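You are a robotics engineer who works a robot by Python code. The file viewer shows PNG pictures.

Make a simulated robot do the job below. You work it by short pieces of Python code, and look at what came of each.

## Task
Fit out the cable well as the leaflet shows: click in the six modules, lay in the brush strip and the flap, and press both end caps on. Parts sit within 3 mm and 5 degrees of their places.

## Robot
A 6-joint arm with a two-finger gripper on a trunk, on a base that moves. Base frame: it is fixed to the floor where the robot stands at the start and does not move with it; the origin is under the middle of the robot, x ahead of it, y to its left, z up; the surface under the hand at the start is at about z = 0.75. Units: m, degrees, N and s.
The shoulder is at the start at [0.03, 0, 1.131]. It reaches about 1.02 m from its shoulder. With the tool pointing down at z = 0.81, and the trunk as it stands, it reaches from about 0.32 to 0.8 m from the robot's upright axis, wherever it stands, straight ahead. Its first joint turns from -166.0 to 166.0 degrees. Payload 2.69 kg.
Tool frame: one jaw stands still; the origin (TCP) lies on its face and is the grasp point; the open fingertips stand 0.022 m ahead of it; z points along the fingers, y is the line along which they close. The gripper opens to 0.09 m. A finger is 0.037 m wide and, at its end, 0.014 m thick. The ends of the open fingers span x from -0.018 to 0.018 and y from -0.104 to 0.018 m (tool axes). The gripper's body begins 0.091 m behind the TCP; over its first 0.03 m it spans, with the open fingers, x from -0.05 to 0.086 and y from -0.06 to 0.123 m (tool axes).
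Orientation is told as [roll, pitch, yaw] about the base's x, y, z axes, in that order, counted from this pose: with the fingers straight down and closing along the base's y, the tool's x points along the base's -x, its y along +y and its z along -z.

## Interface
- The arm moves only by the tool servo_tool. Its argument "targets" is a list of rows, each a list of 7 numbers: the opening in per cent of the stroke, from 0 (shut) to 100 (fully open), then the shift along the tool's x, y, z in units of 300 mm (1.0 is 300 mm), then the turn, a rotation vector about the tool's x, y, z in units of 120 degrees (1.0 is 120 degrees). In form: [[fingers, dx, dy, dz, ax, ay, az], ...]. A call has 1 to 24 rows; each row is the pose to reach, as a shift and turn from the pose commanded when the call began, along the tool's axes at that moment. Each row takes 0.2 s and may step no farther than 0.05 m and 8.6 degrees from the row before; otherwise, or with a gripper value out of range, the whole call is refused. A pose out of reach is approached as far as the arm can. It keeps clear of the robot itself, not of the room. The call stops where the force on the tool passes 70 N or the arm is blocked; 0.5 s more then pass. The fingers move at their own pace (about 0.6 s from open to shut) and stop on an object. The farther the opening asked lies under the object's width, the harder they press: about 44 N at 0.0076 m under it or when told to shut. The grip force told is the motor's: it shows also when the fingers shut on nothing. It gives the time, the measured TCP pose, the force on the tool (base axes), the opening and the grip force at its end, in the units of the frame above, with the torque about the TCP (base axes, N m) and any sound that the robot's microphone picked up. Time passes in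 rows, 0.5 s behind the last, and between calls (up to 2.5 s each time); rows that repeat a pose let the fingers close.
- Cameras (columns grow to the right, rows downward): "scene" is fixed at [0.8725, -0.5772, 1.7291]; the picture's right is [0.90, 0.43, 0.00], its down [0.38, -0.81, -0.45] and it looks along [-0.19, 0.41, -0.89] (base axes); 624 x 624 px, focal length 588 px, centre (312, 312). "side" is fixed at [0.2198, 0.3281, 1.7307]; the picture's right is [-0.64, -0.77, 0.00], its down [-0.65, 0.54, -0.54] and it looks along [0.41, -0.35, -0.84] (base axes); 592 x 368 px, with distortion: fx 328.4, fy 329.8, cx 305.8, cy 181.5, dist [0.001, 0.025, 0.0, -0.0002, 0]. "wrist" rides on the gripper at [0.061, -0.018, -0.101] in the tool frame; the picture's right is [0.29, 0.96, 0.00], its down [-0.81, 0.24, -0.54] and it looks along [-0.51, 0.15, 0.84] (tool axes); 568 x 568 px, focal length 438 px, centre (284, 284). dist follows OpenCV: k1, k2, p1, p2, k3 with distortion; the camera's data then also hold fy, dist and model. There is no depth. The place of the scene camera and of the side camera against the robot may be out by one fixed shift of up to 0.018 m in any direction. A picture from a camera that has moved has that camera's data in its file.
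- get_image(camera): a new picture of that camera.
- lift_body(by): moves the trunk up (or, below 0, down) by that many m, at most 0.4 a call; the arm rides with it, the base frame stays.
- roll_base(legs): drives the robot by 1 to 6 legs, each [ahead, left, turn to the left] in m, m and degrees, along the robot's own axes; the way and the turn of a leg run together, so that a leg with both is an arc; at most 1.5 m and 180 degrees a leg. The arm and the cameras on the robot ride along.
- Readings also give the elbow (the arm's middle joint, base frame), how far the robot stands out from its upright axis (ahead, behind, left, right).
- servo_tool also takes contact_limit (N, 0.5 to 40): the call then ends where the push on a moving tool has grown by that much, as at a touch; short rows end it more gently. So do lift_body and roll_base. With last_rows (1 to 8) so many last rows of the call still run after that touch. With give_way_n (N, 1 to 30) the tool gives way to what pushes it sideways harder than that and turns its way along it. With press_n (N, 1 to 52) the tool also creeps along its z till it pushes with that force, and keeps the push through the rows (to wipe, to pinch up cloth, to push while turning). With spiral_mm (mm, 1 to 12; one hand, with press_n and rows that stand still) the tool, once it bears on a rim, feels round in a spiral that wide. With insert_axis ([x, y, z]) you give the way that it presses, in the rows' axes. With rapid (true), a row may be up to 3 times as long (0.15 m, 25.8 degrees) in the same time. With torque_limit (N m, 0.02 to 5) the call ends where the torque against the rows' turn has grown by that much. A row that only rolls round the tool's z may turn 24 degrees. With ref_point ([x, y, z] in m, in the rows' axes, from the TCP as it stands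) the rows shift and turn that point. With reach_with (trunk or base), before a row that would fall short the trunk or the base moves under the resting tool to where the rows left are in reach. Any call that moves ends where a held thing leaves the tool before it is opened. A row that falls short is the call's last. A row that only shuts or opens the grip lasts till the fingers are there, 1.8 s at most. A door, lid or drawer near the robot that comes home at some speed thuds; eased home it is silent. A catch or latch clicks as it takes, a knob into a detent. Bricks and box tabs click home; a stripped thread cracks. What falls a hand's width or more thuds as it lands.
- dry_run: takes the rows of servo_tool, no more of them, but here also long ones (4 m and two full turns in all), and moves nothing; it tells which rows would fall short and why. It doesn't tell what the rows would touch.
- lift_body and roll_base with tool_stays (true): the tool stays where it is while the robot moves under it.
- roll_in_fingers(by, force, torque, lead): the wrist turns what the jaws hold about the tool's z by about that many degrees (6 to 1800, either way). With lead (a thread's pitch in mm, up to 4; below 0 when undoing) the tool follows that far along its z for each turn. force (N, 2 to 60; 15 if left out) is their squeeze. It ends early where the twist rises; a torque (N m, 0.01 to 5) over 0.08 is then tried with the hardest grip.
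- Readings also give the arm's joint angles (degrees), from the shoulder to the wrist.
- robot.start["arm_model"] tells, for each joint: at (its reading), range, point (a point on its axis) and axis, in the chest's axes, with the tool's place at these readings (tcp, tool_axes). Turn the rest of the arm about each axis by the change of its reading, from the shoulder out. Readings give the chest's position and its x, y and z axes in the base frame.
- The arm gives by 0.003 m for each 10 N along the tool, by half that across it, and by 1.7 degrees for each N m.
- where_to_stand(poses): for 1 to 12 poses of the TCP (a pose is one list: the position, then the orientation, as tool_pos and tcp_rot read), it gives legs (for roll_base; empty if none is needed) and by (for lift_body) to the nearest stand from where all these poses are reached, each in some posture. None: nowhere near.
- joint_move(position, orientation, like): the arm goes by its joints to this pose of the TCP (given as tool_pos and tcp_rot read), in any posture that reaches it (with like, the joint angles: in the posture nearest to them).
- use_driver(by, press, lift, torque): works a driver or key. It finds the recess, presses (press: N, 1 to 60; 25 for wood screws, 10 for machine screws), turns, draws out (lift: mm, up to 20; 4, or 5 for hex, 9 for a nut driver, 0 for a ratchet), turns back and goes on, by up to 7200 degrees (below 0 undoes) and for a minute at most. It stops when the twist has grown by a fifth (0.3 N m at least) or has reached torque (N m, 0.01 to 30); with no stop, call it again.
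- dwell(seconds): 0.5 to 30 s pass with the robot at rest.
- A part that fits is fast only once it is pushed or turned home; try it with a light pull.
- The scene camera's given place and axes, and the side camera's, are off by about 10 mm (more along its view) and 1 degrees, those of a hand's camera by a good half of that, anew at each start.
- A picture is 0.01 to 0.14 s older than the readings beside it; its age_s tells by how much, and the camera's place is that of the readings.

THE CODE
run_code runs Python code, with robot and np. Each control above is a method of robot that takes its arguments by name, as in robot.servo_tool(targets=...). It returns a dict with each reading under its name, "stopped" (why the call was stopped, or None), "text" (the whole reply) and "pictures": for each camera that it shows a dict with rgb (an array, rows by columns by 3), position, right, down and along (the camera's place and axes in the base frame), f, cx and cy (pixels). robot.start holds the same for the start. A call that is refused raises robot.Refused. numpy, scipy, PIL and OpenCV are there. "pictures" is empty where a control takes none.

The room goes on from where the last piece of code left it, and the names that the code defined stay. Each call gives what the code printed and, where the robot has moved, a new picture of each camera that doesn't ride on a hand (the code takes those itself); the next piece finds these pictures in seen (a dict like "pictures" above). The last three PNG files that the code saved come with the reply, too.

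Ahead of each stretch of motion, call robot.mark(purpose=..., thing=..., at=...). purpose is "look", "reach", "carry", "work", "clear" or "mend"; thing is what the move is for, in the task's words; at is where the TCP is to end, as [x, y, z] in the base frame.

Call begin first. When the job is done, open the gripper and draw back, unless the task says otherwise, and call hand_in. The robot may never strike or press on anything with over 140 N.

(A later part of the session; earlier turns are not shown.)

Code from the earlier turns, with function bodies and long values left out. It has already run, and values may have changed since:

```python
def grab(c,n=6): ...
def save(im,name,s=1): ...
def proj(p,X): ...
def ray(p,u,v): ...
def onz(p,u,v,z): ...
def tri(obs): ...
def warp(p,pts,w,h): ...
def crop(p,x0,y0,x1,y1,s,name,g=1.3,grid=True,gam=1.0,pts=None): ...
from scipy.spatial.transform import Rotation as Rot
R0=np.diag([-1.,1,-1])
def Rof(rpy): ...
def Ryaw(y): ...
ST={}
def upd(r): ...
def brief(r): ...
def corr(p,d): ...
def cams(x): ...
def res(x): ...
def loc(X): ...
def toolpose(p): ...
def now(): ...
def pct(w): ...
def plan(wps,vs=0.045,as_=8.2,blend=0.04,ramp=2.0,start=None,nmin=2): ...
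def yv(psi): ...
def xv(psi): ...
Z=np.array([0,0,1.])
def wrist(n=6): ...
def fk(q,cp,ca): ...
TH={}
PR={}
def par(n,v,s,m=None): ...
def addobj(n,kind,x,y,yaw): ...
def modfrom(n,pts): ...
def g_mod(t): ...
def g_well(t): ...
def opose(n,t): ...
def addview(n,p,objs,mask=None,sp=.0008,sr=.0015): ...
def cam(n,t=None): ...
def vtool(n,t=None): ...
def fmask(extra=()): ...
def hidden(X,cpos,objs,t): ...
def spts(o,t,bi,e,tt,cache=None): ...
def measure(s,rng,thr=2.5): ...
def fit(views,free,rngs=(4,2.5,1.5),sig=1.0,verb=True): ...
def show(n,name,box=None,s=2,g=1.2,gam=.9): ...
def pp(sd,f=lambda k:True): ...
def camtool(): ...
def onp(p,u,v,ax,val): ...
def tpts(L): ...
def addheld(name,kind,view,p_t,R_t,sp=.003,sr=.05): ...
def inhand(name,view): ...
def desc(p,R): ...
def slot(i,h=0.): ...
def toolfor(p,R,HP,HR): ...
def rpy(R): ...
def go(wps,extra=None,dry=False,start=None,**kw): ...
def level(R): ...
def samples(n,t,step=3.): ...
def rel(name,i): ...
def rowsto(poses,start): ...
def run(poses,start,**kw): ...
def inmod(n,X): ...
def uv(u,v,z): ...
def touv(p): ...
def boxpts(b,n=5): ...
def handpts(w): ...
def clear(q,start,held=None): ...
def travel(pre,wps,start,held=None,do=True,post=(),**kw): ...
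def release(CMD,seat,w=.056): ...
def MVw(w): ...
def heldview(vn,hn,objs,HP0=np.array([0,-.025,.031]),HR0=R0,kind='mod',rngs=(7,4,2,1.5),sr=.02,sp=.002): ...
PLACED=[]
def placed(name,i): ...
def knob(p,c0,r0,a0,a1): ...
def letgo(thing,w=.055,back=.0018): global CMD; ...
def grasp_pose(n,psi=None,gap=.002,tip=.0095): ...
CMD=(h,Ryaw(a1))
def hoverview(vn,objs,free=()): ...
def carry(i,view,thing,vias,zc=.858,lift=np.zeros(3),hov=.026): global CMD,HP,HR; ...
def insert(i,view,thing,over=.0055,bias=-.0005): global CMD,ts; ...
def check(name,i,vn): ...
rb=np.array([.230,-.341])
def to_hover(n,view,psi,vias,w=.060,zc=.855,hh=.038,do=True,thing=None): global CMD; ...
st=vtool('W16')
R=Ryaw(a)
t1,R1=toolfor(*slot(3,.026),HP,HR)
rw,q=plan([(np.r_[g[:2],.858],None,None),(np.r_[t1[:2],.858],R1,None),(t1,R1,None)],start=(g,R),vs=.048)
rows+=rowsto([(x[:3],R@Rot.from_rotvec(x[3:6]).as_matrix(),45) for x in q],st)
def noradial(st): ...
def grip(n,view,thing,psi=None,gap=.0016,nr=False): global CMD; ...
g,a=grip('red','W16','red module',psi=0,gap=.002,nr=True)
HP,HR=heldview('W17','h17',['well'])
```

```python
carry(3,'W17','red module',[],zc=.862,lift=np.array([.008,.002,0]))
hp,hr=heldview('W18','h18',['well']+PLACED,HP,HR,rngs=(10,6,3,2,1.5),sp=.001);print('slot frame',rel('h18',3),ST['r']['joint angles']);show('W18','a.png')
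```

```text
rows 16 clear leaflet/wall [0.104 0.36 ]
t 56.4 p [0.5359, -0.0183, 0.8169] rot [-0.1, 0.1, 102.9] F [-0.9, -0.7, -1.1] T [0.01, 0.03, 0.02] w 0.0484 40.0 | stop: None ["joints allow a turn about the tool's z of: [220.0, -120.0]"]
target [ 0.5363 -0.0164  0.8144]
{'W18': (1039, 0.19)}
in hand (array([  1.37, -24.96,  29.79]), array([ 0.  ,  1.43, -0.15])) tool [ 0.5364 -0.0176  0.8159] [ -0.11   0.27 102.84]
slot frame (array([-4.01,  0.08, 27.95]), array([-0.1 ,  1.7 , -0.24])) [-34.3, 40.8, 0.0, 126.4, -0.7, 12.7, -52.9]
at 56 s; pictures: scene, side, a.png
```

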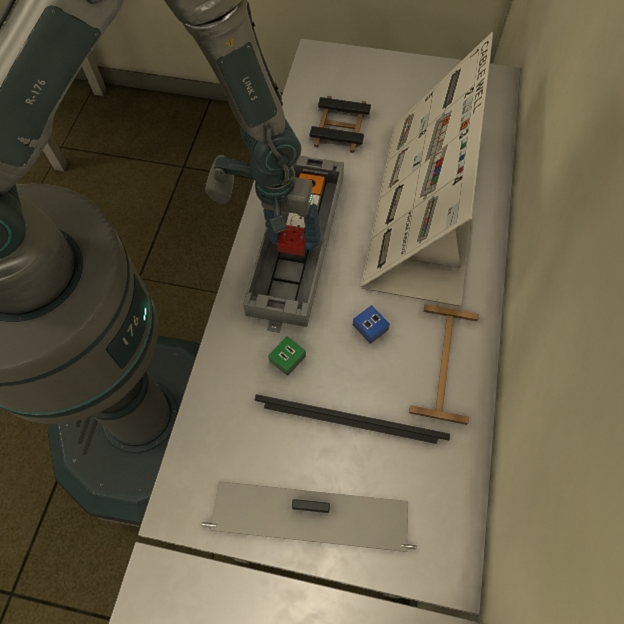

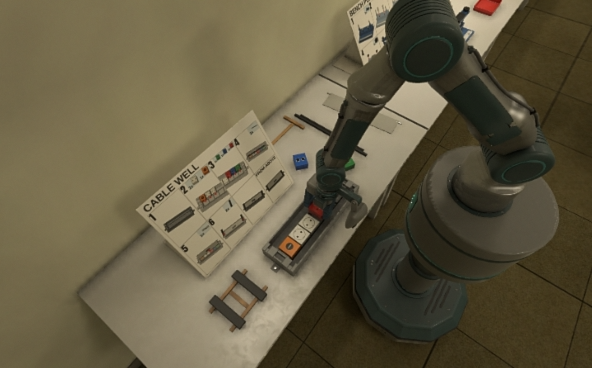

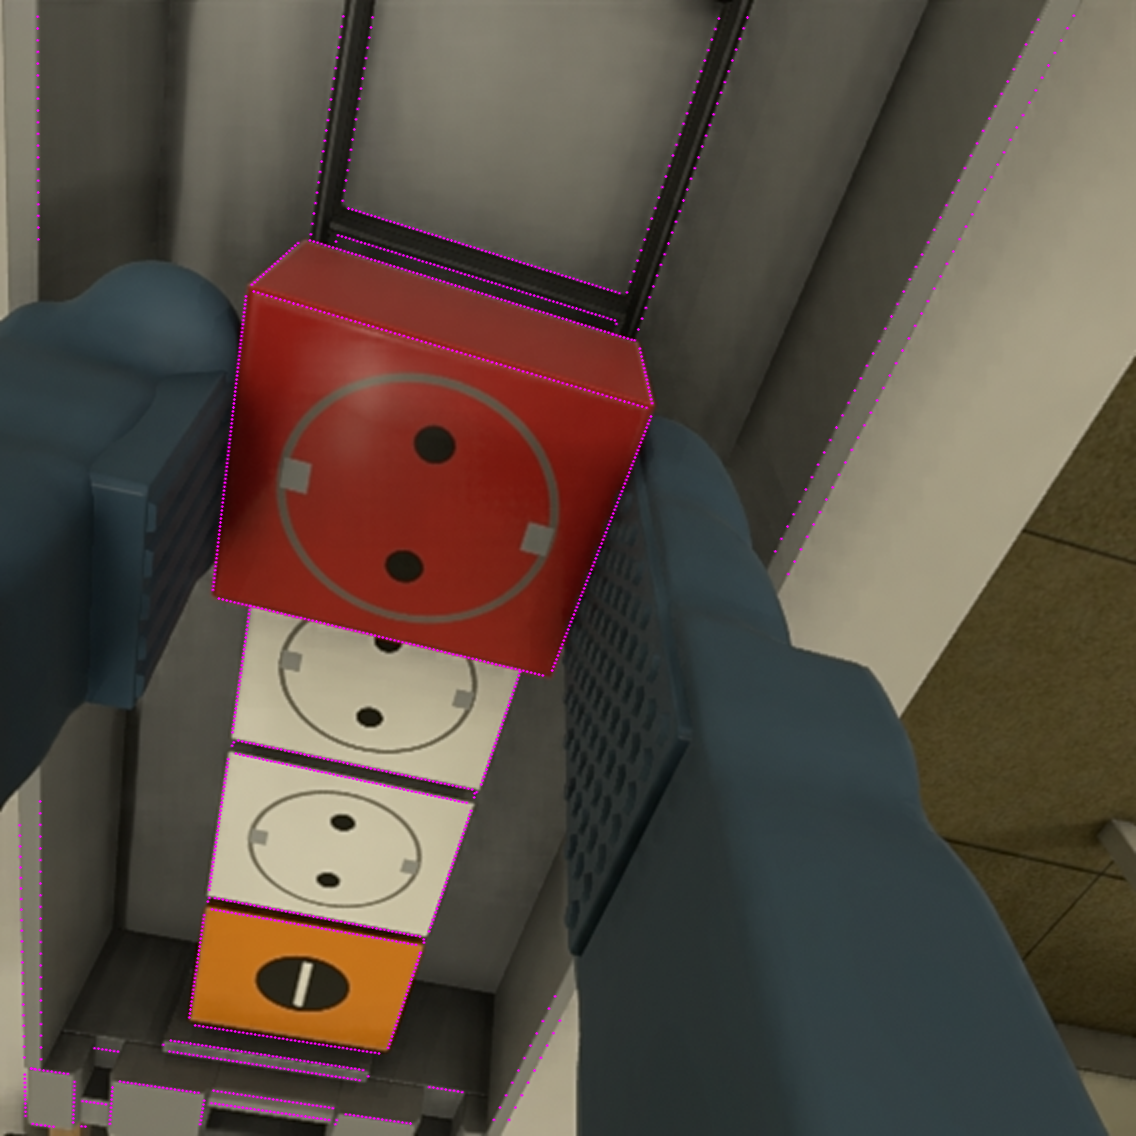

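```python
TH['porange2.z']=TH['hf']+.0013;TH['porange2.ry']=0;TH['porange2.rx']=0
r=insert(3,'W18','red module')
if 'snap' in r['text'] and not r['stopped']:
    letgo('red module',back=.002);check('red',3,'W19')
```

```text
t 58.1 p [0.5354, -0.0143, 0.7896] rot [-0.3, -0.2, 102.8] F [-0.7, 0.3, 21.2] T [-0.09, -0.19, -0.02] w 0.0484 39.6 | stop: None ["joints allow a turn about the tool's z of: [230.0, -120.0]", 'heard: snap']
t 59.3 p [0.5328, -0.0118, 0.7903] rot [0.3, -0.1, 103.4] F [0.0, 0.9, 0.1] T [0.01, 0.01, -0.02] w 0.0545 0.1 | stop: None ["joints allow a turn about the tool's z of: [230.0, -120.0]"]
{'W19': (840, 0.2)}
seat (array([-0.57, -0.  ,  1.76]), array([ 0.1 ,  1.32, -0.07])) in tool (array([  2.69, -26.64,  29.45]), array([-0.23,  1.26, -0.45])) tool [ 0.534  -0.0135  0.7895] [  0.34   0.05 103.31] cmd [ 0.5333 -0.0149  0.7899]
at 59 s; pictures: scene, side, a.png
```

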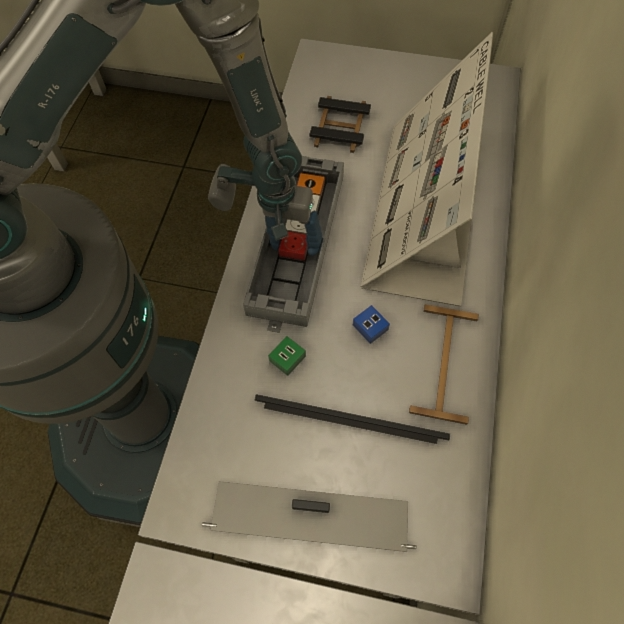

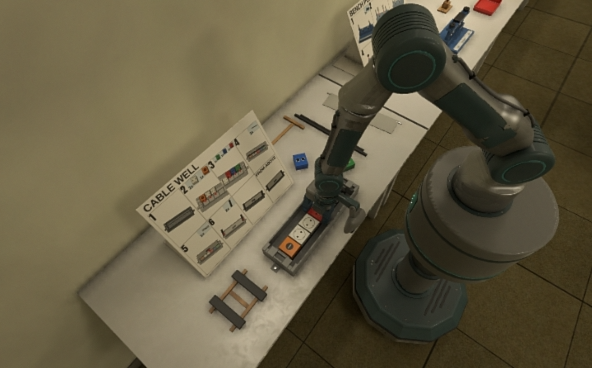

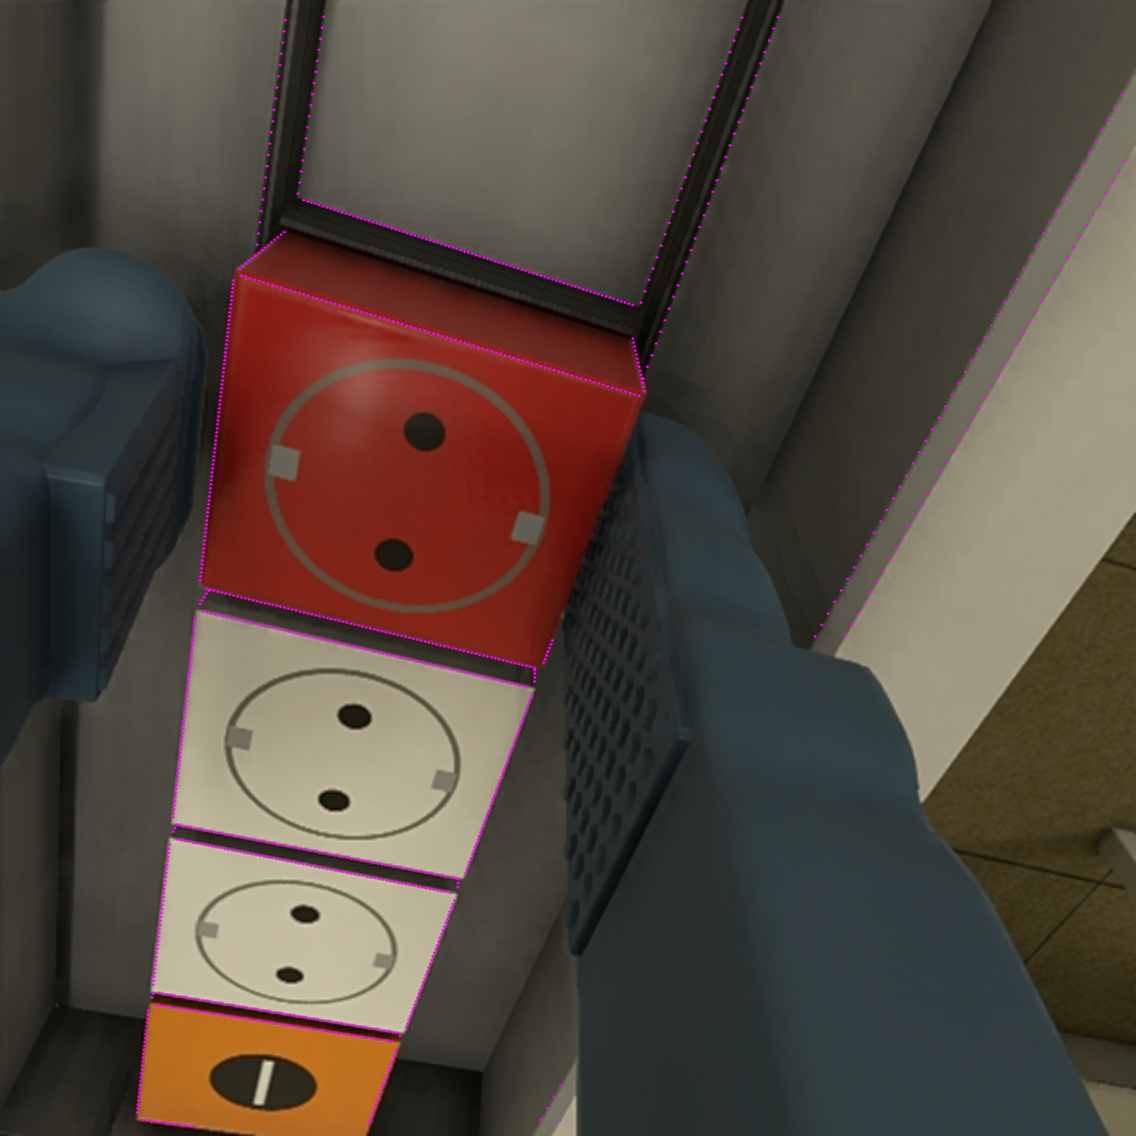

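```python
TH['pred.ry']=0;TH['pred.z']=TH['hf']+.0014
g1,a1=to_hover('blue','W19',64,[(uv(.61,-.25,.855),Ryaw(75),None)],do=False)
st=(g1+.038*Z,Ryaw(a1));rows,q=plan([(g1,None,None)],start=st);print(touv(g1),clear(q,st))
```

```text
rows 10 clear leaflet/wall [0.037 0.176]
every row is in reach
[ 0.6952 -0.2563  0.7845] [0.026 0.176]
at 59 s; pictures: scene, side
```

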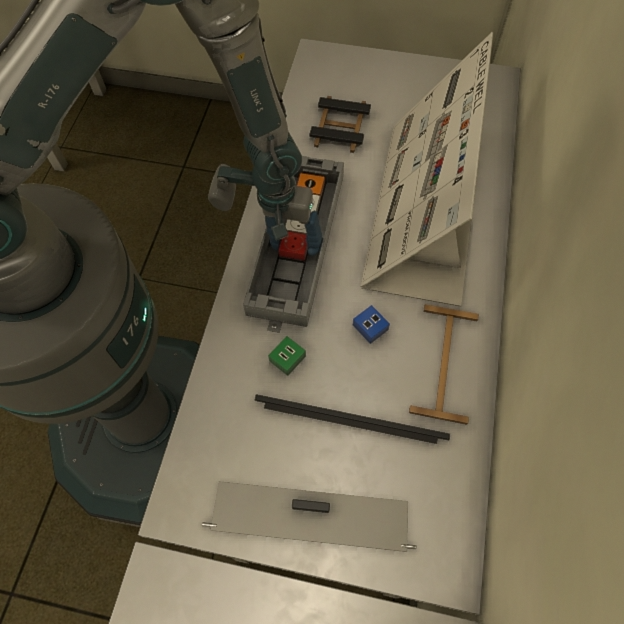

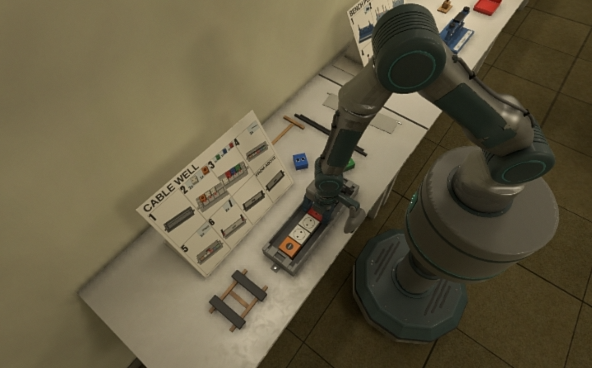

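```python
to_hover('blue','W19',64,[(uv(.61,-.24,.855),Ryaw(78),None)],thing='blue module')
hoverview('W20',['blue','well']);show('W20','a.png');print(desc(*inhand('blue','W20')))
```

```text
rows 9 clear leaflet/wall [0.037 0.176]
t 61.6 p [0.7335, -0.0902, 0.823] rot [0.4, -0.4, 63.5] F [-0.6, -0.6, 0.0] T [0.01, -0.01, 0.02] w 0.0594 0.1 | stop: None ["joints allow a turn about the tool's z of: [210.0, -130.0]"]
{'W20': (228, 0.14)}
cmd [ 0.7355 -0.0895  0.8225] tool [ 0.7342 -0.0912  0.8227] [ 0.31 -0.23 63.55]
W20.d0=-0.1(0.1), W20.d1=0.2(0.1), W20.d2=0.7(0.2), W20.d3=-0.8(1.4), W20.d4=0.4(1.4), W20.d5=-0.3(1.2)
(array([ -1.97, -27.81,  69.6 ]), array([-0.31,  0.23,  0.38]))
at 62 s; pictures: scene, side, a.png
```

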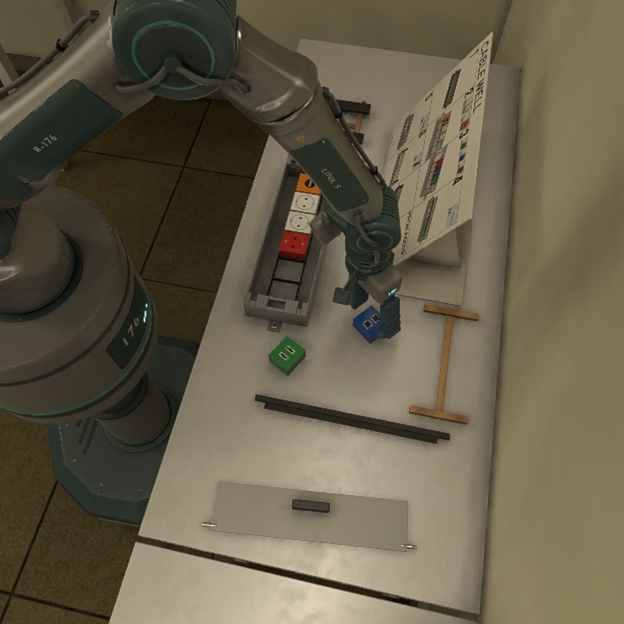

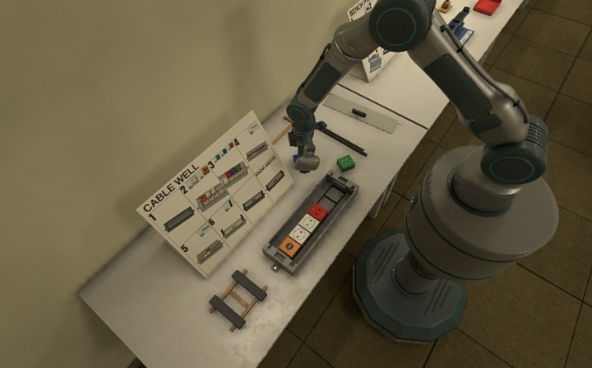

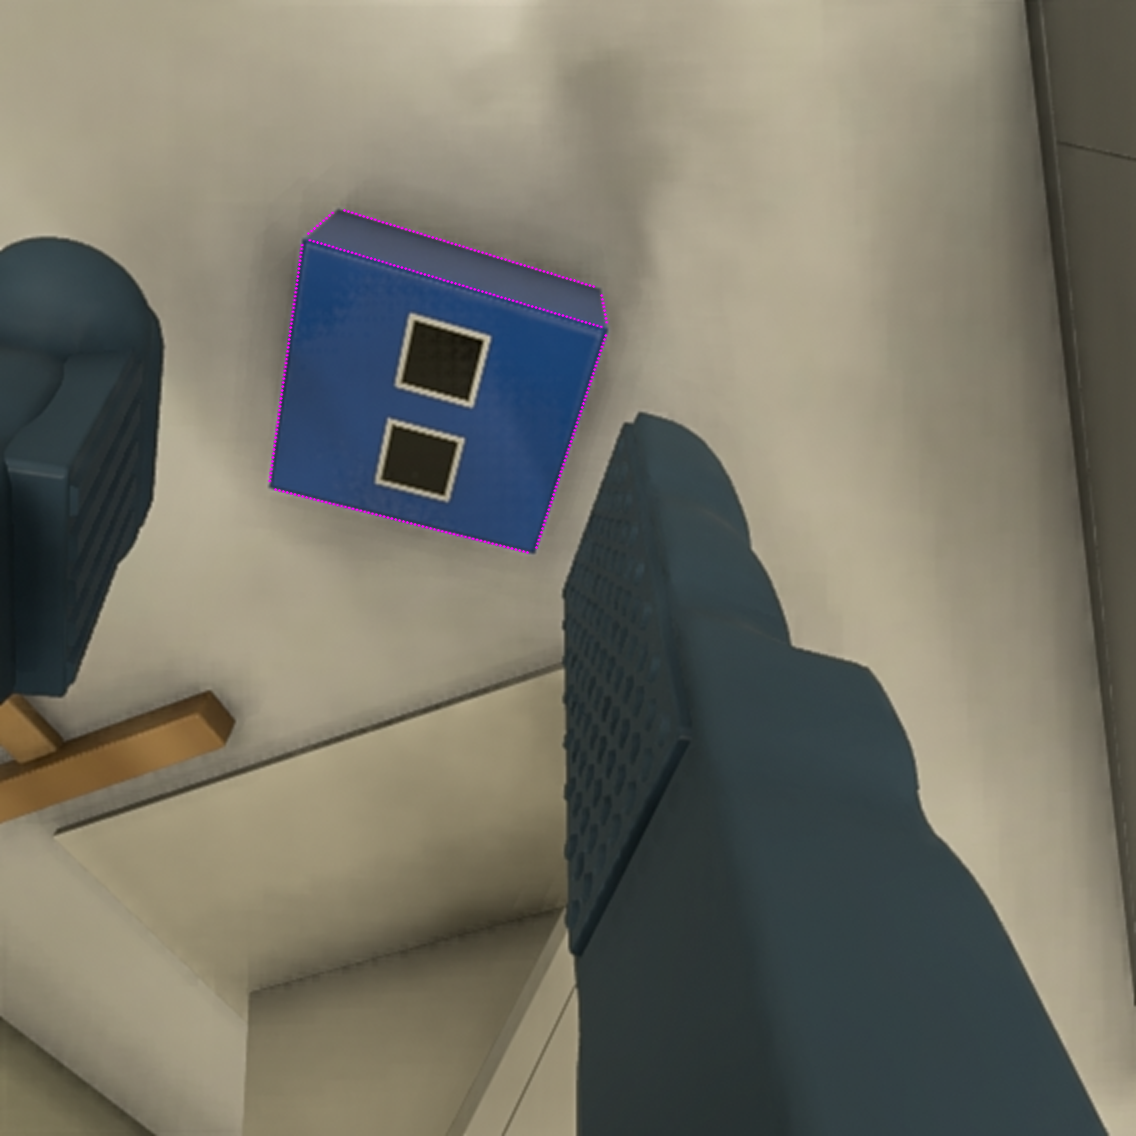

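```python
g,a=grip('blue','W20','blue module',gap=.002)
HP,HR=heldview('W21','h21',[]);show('W21','b.png')
ok=abs(ST['w']-.0484)<.001 and np.linalg.norm(HP-[0,-.025,.0305])<.003
if ok:
    carry(4,'W21','blue module',[(uv(.61,-.245,.86),Ryaw(82),None)],zc=.86)
    hp,hr=heldview('W22','h22',['well']+PLACED,HP,HR,rngs=(10,6,3,2,1.5),sp=.001);print('slot frame',rel('h22',4));show('W22','a.png')
```

```text
from [ 0.7342 -0.0912  0.8227] [ 0.31 -0.23 63.55] to [ 0.7355 -0.0895  0.784 ] 63.93118407052219
t 63.4 p [0.7343, -0.089, 0.7836] rot [-0.1, 0.1, 64.1] F [0.5, -0.6, -0.2] T [0.02, -0.01, 0.0] w 0.0484 39.7 | stop: None ["joints allow a turn about the tool's z of: [210.0, -130.0]"]
{'W21': (287, 0.08)}
in hand (array([  0.66, -24.95,  30.88]), array([0.23, 0.87, 0.03])) tool [ 0.7364 -0.089   0.7838] [-0.17  0.09 64.12]
rows 9 clear leaflet/wall [0.027 0.175]
t 65.6 p [0.5452, -0.0656, 0.8132] rot [0.0, -0.1, 102.8] F [0.5, 1.1, -0.1] T [0.0, 0.06, 0.02] w 0.0484 39.8 | stop: None ["joints allow a turn about the tool's z of: [230.0, -110.0]"]
target [ 0.5472 -0.0642  0.8151]
{'W22': (965, 0.25)}
in hand (array([  1.17, -24.8 ,  30.07]), array([0.45, 1.21, 0.12])) tool [ 0.5471 -0.0663  0.8128] [  0.04  -0.01 102.82]
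slot frame (array([-4.62,  0.76, 24.49]), array([0.49, 1.2 , 0.01]))
at 66 s; pictures: scene, side, b.png, a.png
```

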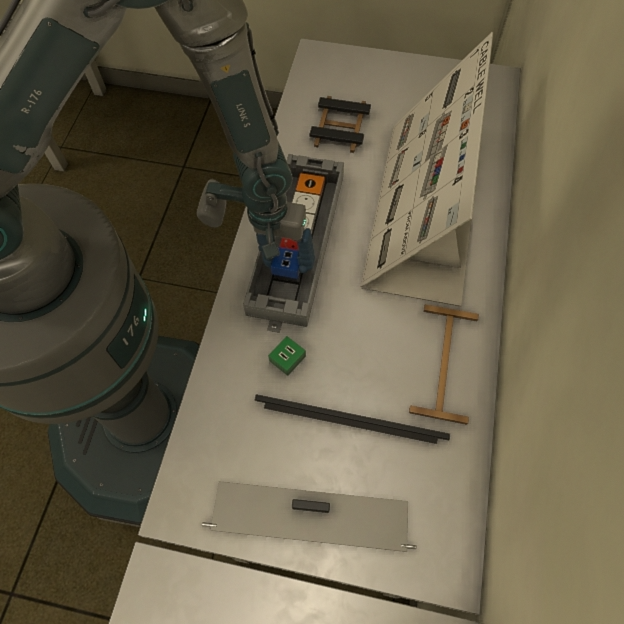

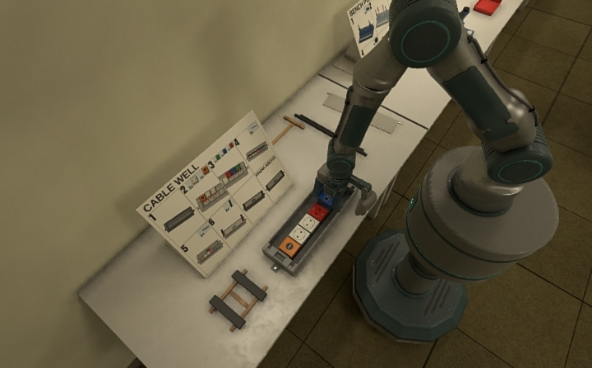

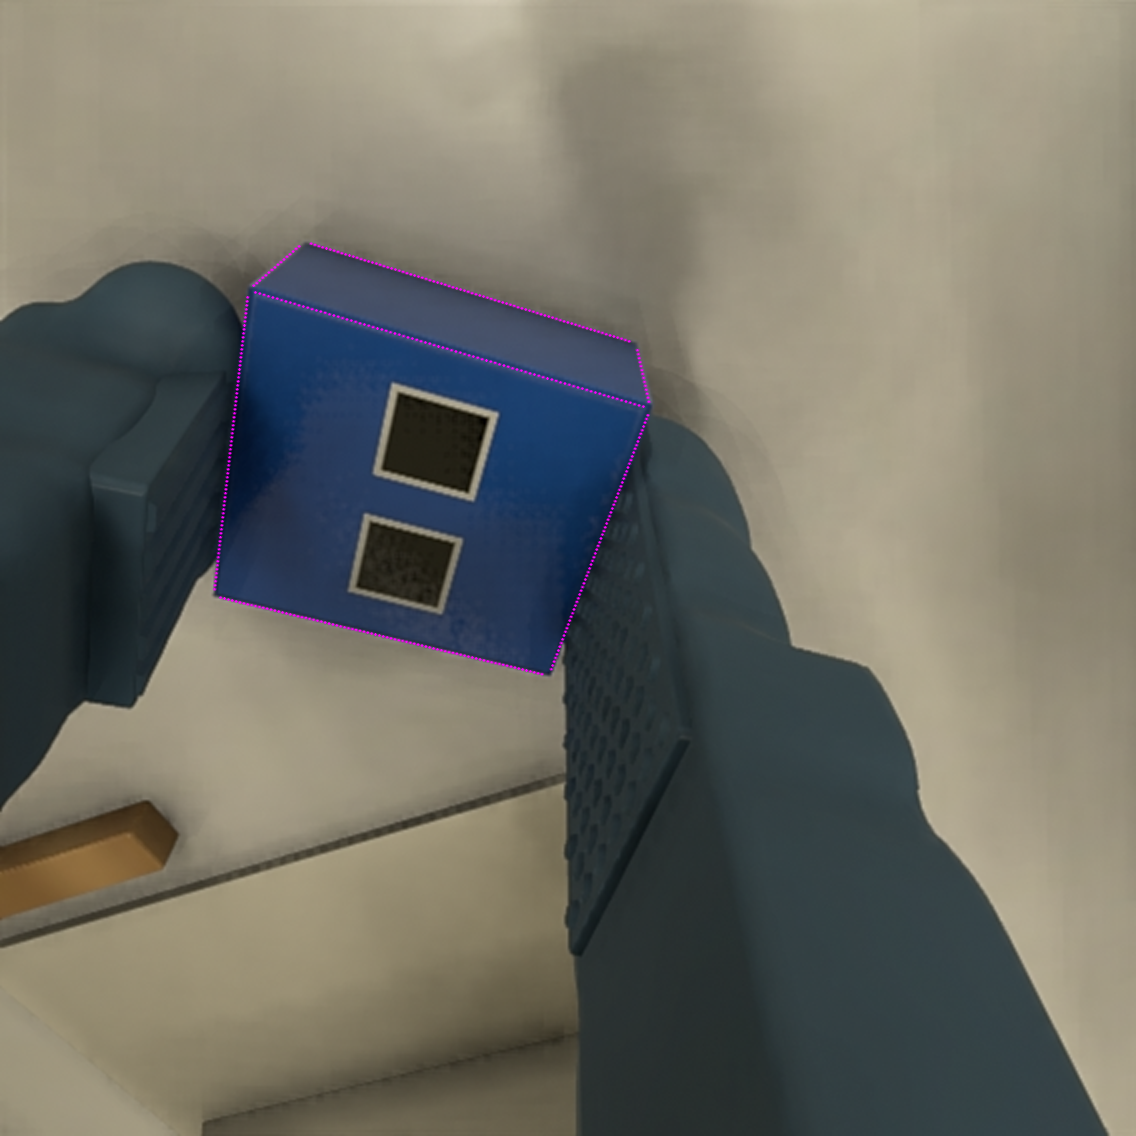

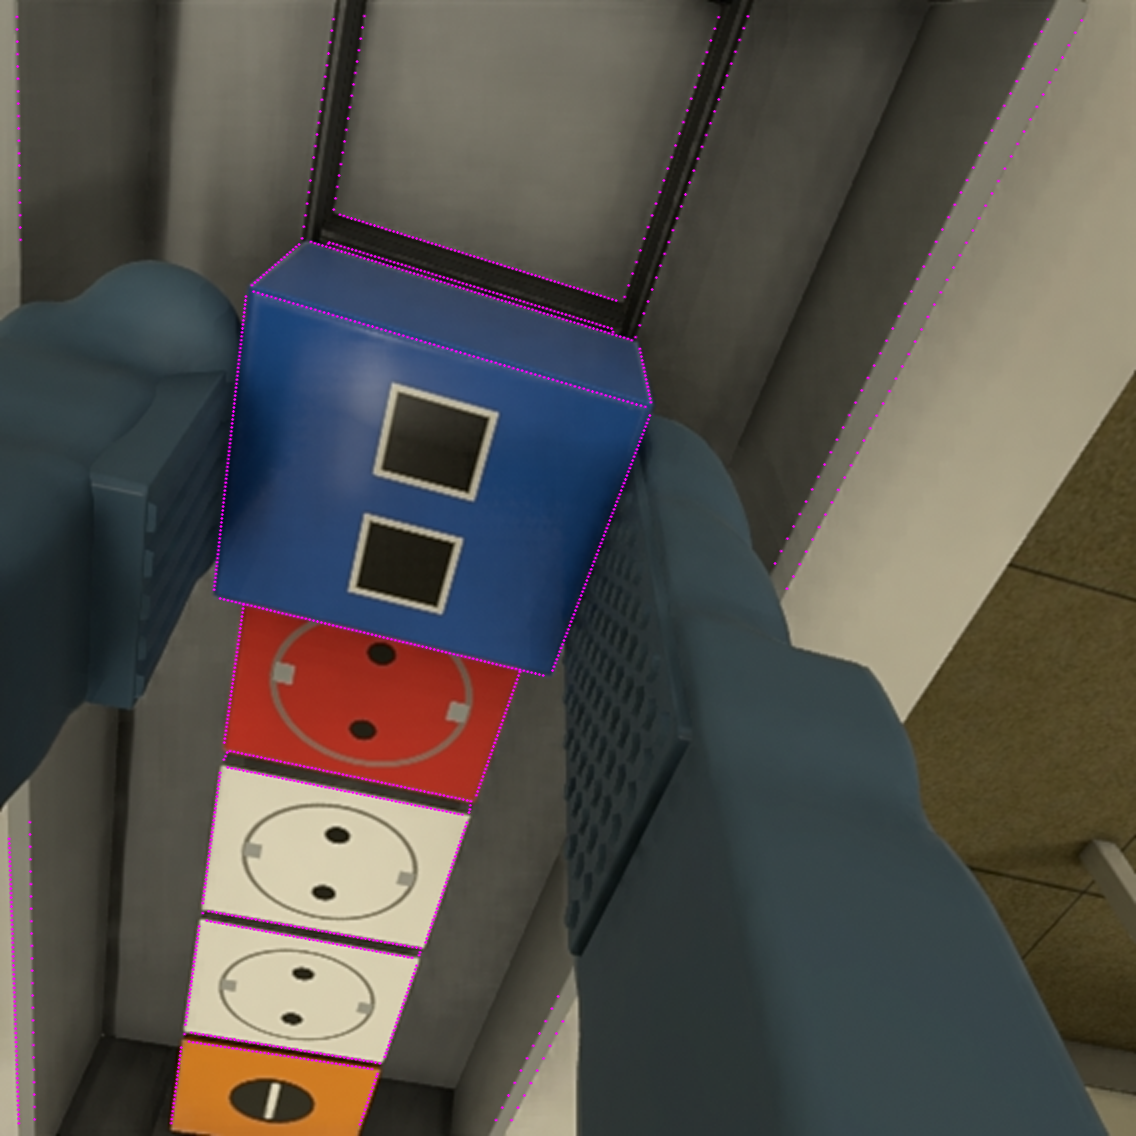

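```python
r=insert(4,'W22','blue module',over=.005)
if 'snap' in r['text'] and not r['stopped']:
    letgo('blue module',back=.002);check('blue',4,'W23')
    g1,a1=to_hover('green','W23',165,[],do=False,zc=.86)
```

```text
t 67.3 p [0.5457, -0.0625, 0.789] rot [-0.5, 0.0, 102.8] F [0.7, -2.2, 13.8] T [-0.14, -0.19, -0.06] w 0.0484 39.9 | stop: None ["joints allow a turn about the tool's z of: [230.0, -120.0]", 'heard: snap']
t 68.4 p [0.5424, -0.06, 0.7889] rot [-0.4, 0.1, 102.8] F [0.0, 0.3, -0.2] T [0.04, -0.01, -0.02] w 0.0542 0.1 | stop: None ["joints allow a turn about the tool's z of: [230.0, -120.0]"]
{'W23': (733, 0.19)}
seat (array([-0.52,  0.05,  1.76]), array([-0.24,  1.18, -0.14])) in tool (array([  2.38, -27.19,  29.36]), array([ 0.21,  1.09, -0.01])) tool [ 0.544  -0.0615  0.7891] [ -0.45   0.08 102.8 ] cmd [ 0.5444 -0.0631  0.7886]
rows 12 clear leaflet/wall [0.11  0.285]
every row is in reach
at 68 s; pictures: scene, side, a.png
```

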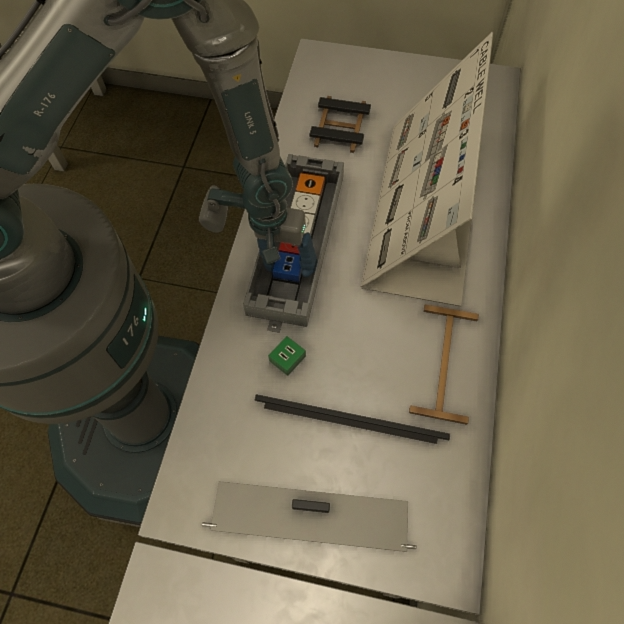

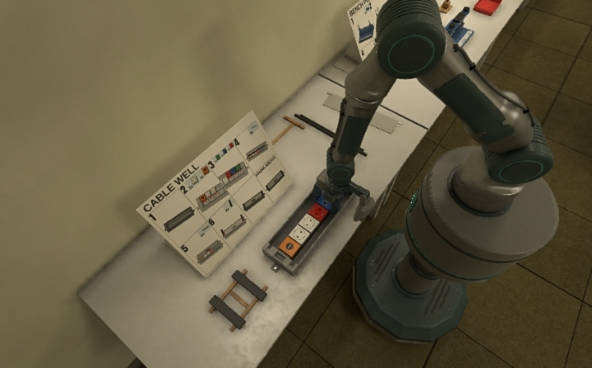

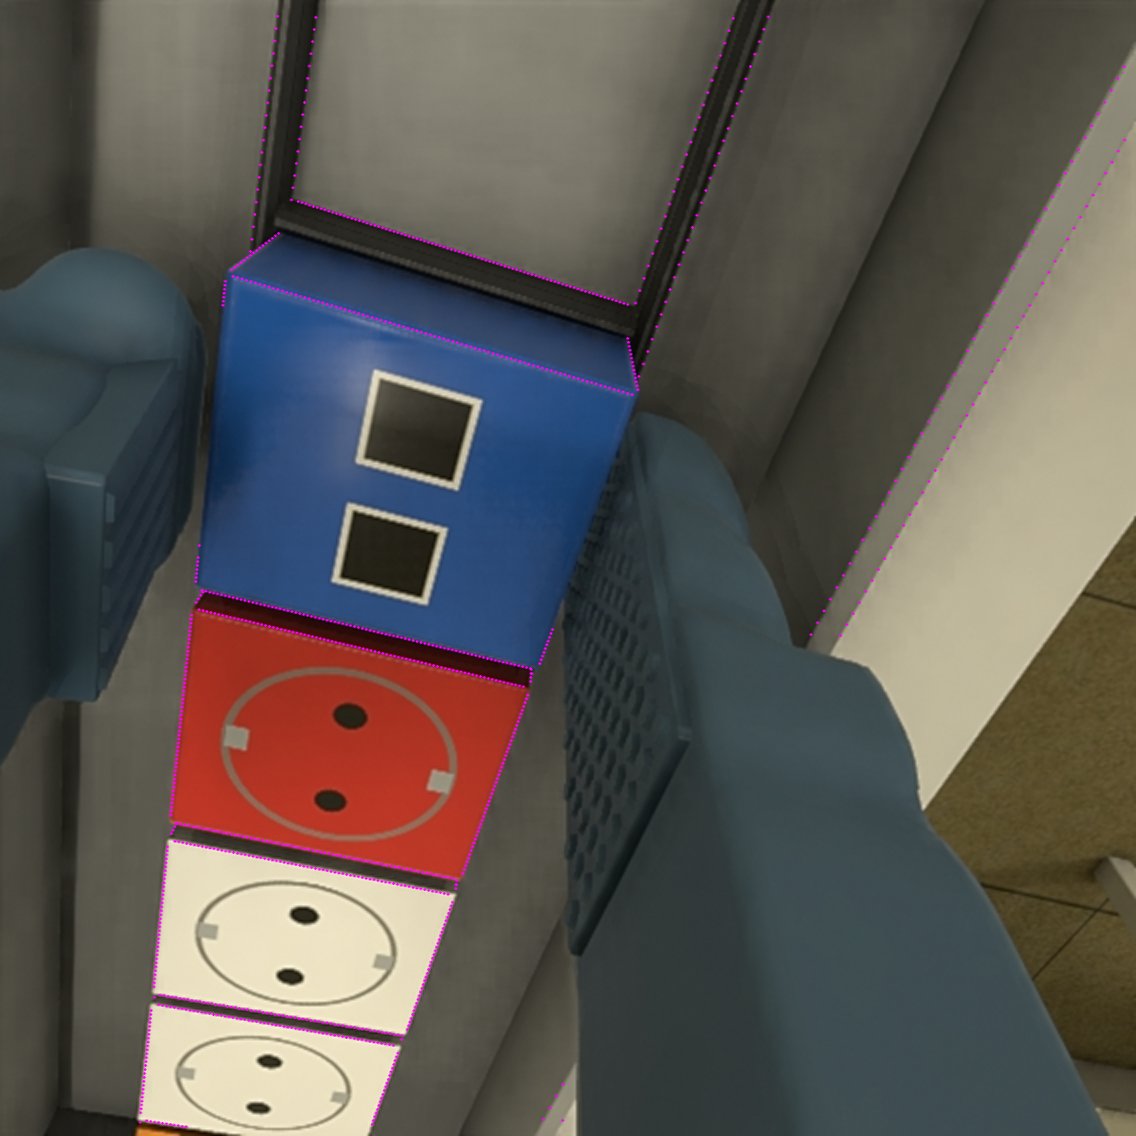

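```python
TH['pblue.ry']=0;TH['pblue.z']=TH['hf']+.0014
to_hover('green','W23',165,[],zc=.86,thing='green module')
hoverview('W24',['green','well']);show('W24','a.png');print(desc(*inhand('green','W24')),ST['r']['joint angles'])
```

```text
rows 12 clear leaflet/wall [0.11  0.285]
t 72.0 p [0.6406, -0.2473, 0.8228] rot [0.0, -0.2, 165.0] F [-0.3, 0.1, -0.6] T [0.0, 0.02, -0.01] w 0.0604 0.0 | stop: None ["joints allow a turn about the tool's z of: [320.0, -20.0]"]
{'W24': (402, 0.22)}
cmd [ 0.6411 -0.2469  0.8225] tool [ 0.642  -0.2466  0.8219] [  0.02  -0.2  164.88]
W24.d0=1.6(0.1), W24.d1=-1.0(0.1), W24.d2=0.6(0.1), W24.d3=-0.2(1.3), W24.d4=-0.7(1.2), W24.d5=0.4(0.8)
(array([ -0.59, -26.5 ,  68.96]), array([-0.02,  0.2 , -0.06])) [1.9, 38.5, 0.0, 131.4, 0.0, 10.2, -151.8]
at 72 s; pictures: scene, side, a.png
```

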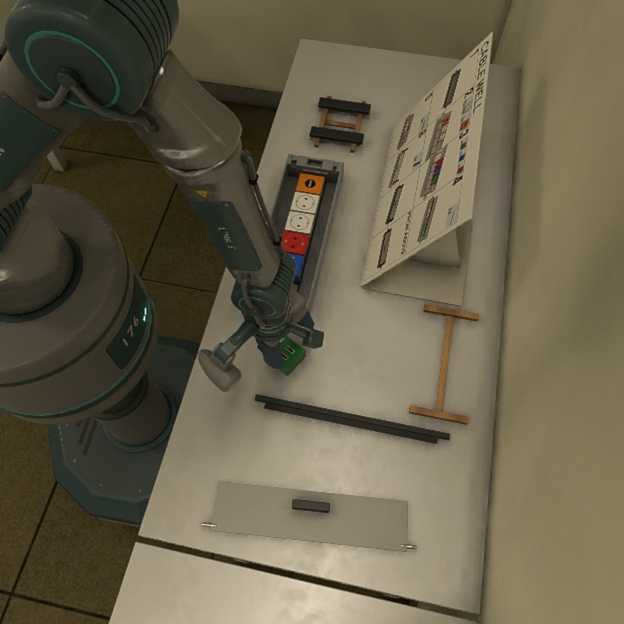

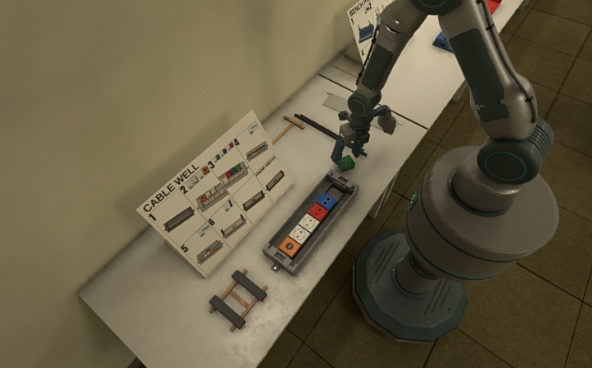

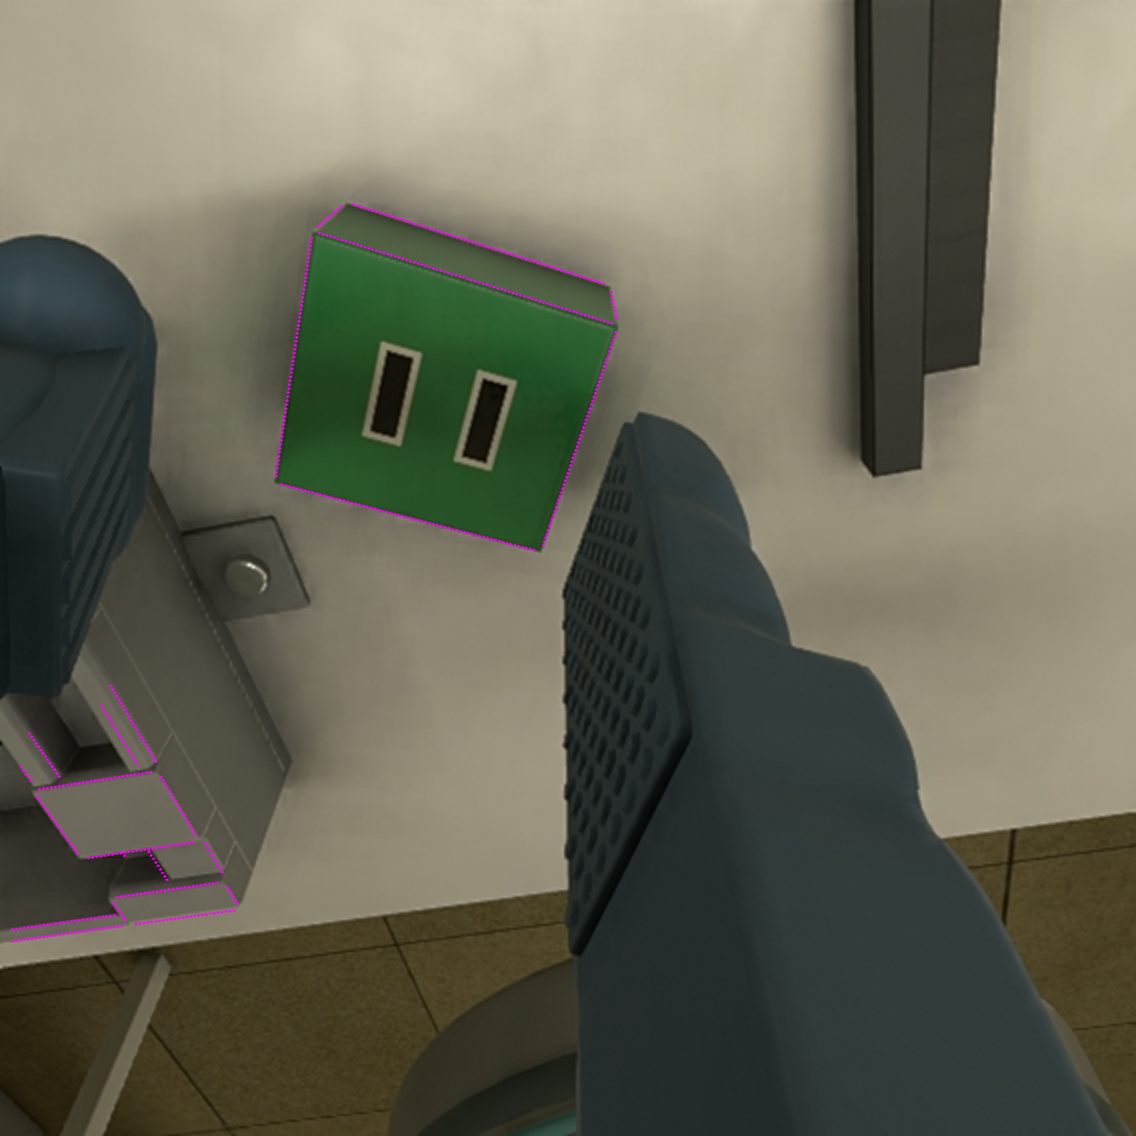

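```python
g,a=grip('green','W24','green module',gap=.002,nr=True)
HP,HR=heldview('W25','h25',['well']);show('W25','b.png')
ok=abs(ST['w']-.0484)<.001 and np.linalg.norm(HP-[0,-.025,.0305])<.003
if ok:
    carry(5,'W25','green module',[],zc=.868,hov=.033)
    hp,hr=heldview('W26','h26',['well']+PLACED,HP,HR,rngs=(10,6,3,2,1.5),sp=.001);print('slot frame',rel('h26',5));show('W26','a.png')
```

```text
from [ 0.642  -0.2466  0.8219] [  0.09  -0.16 164.88] to [ 0.6411 -0.2469  0.784 ] 164.82369625626393
t 73.9 p [0.6396, -0.2465, 0.7848] rot [-0.1, 0.0, 164.9] F [-0.7, -0.2, 1.2] T [0.0, -0.02, 0.02] w 0.0484 36.4 | stop: None ["joints allow a turn about the tool's z of: [330.0, -20.0]"]
{'W25': (409, 0.13)}
in hand (array([ -0.71, -24.92,  31.38]), array([ 0.46, -0.31, -0.08])) tool [ 0.6414 -0.2462  0.7842] [ -0.12   0.15 164.82]
rows 11 clear leaflet/wall [0.11  0.285]
t 76.9 p [0.556, -0.1104, 0.8249] rot [0.2, -0.2, 103.2] F [0.5, 0.6, -0.5] T [-0.02, -0.01, -0.02] w 0.0484 36.1 | stop: None ["joints allow a turn about the tool's z of: [240.0, -110.0]"]
target [ 0.5581 -0.1114  0.8226]
{'W26': (1310, 0.28)}
in hand (array([ -0.2 , -24.88,  31.09]), array([ 0.28,  1.3 , -0.18])) tool [ 0.5573 -0.1113  0.8238] [  0.07  -0.11 103.17]
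slot frame (array([-0.16,  0.86, 34.49]), array([0.34, 1.19, 0.06]))
at 77 s; pictures: scene, side, b.png, a.png
```

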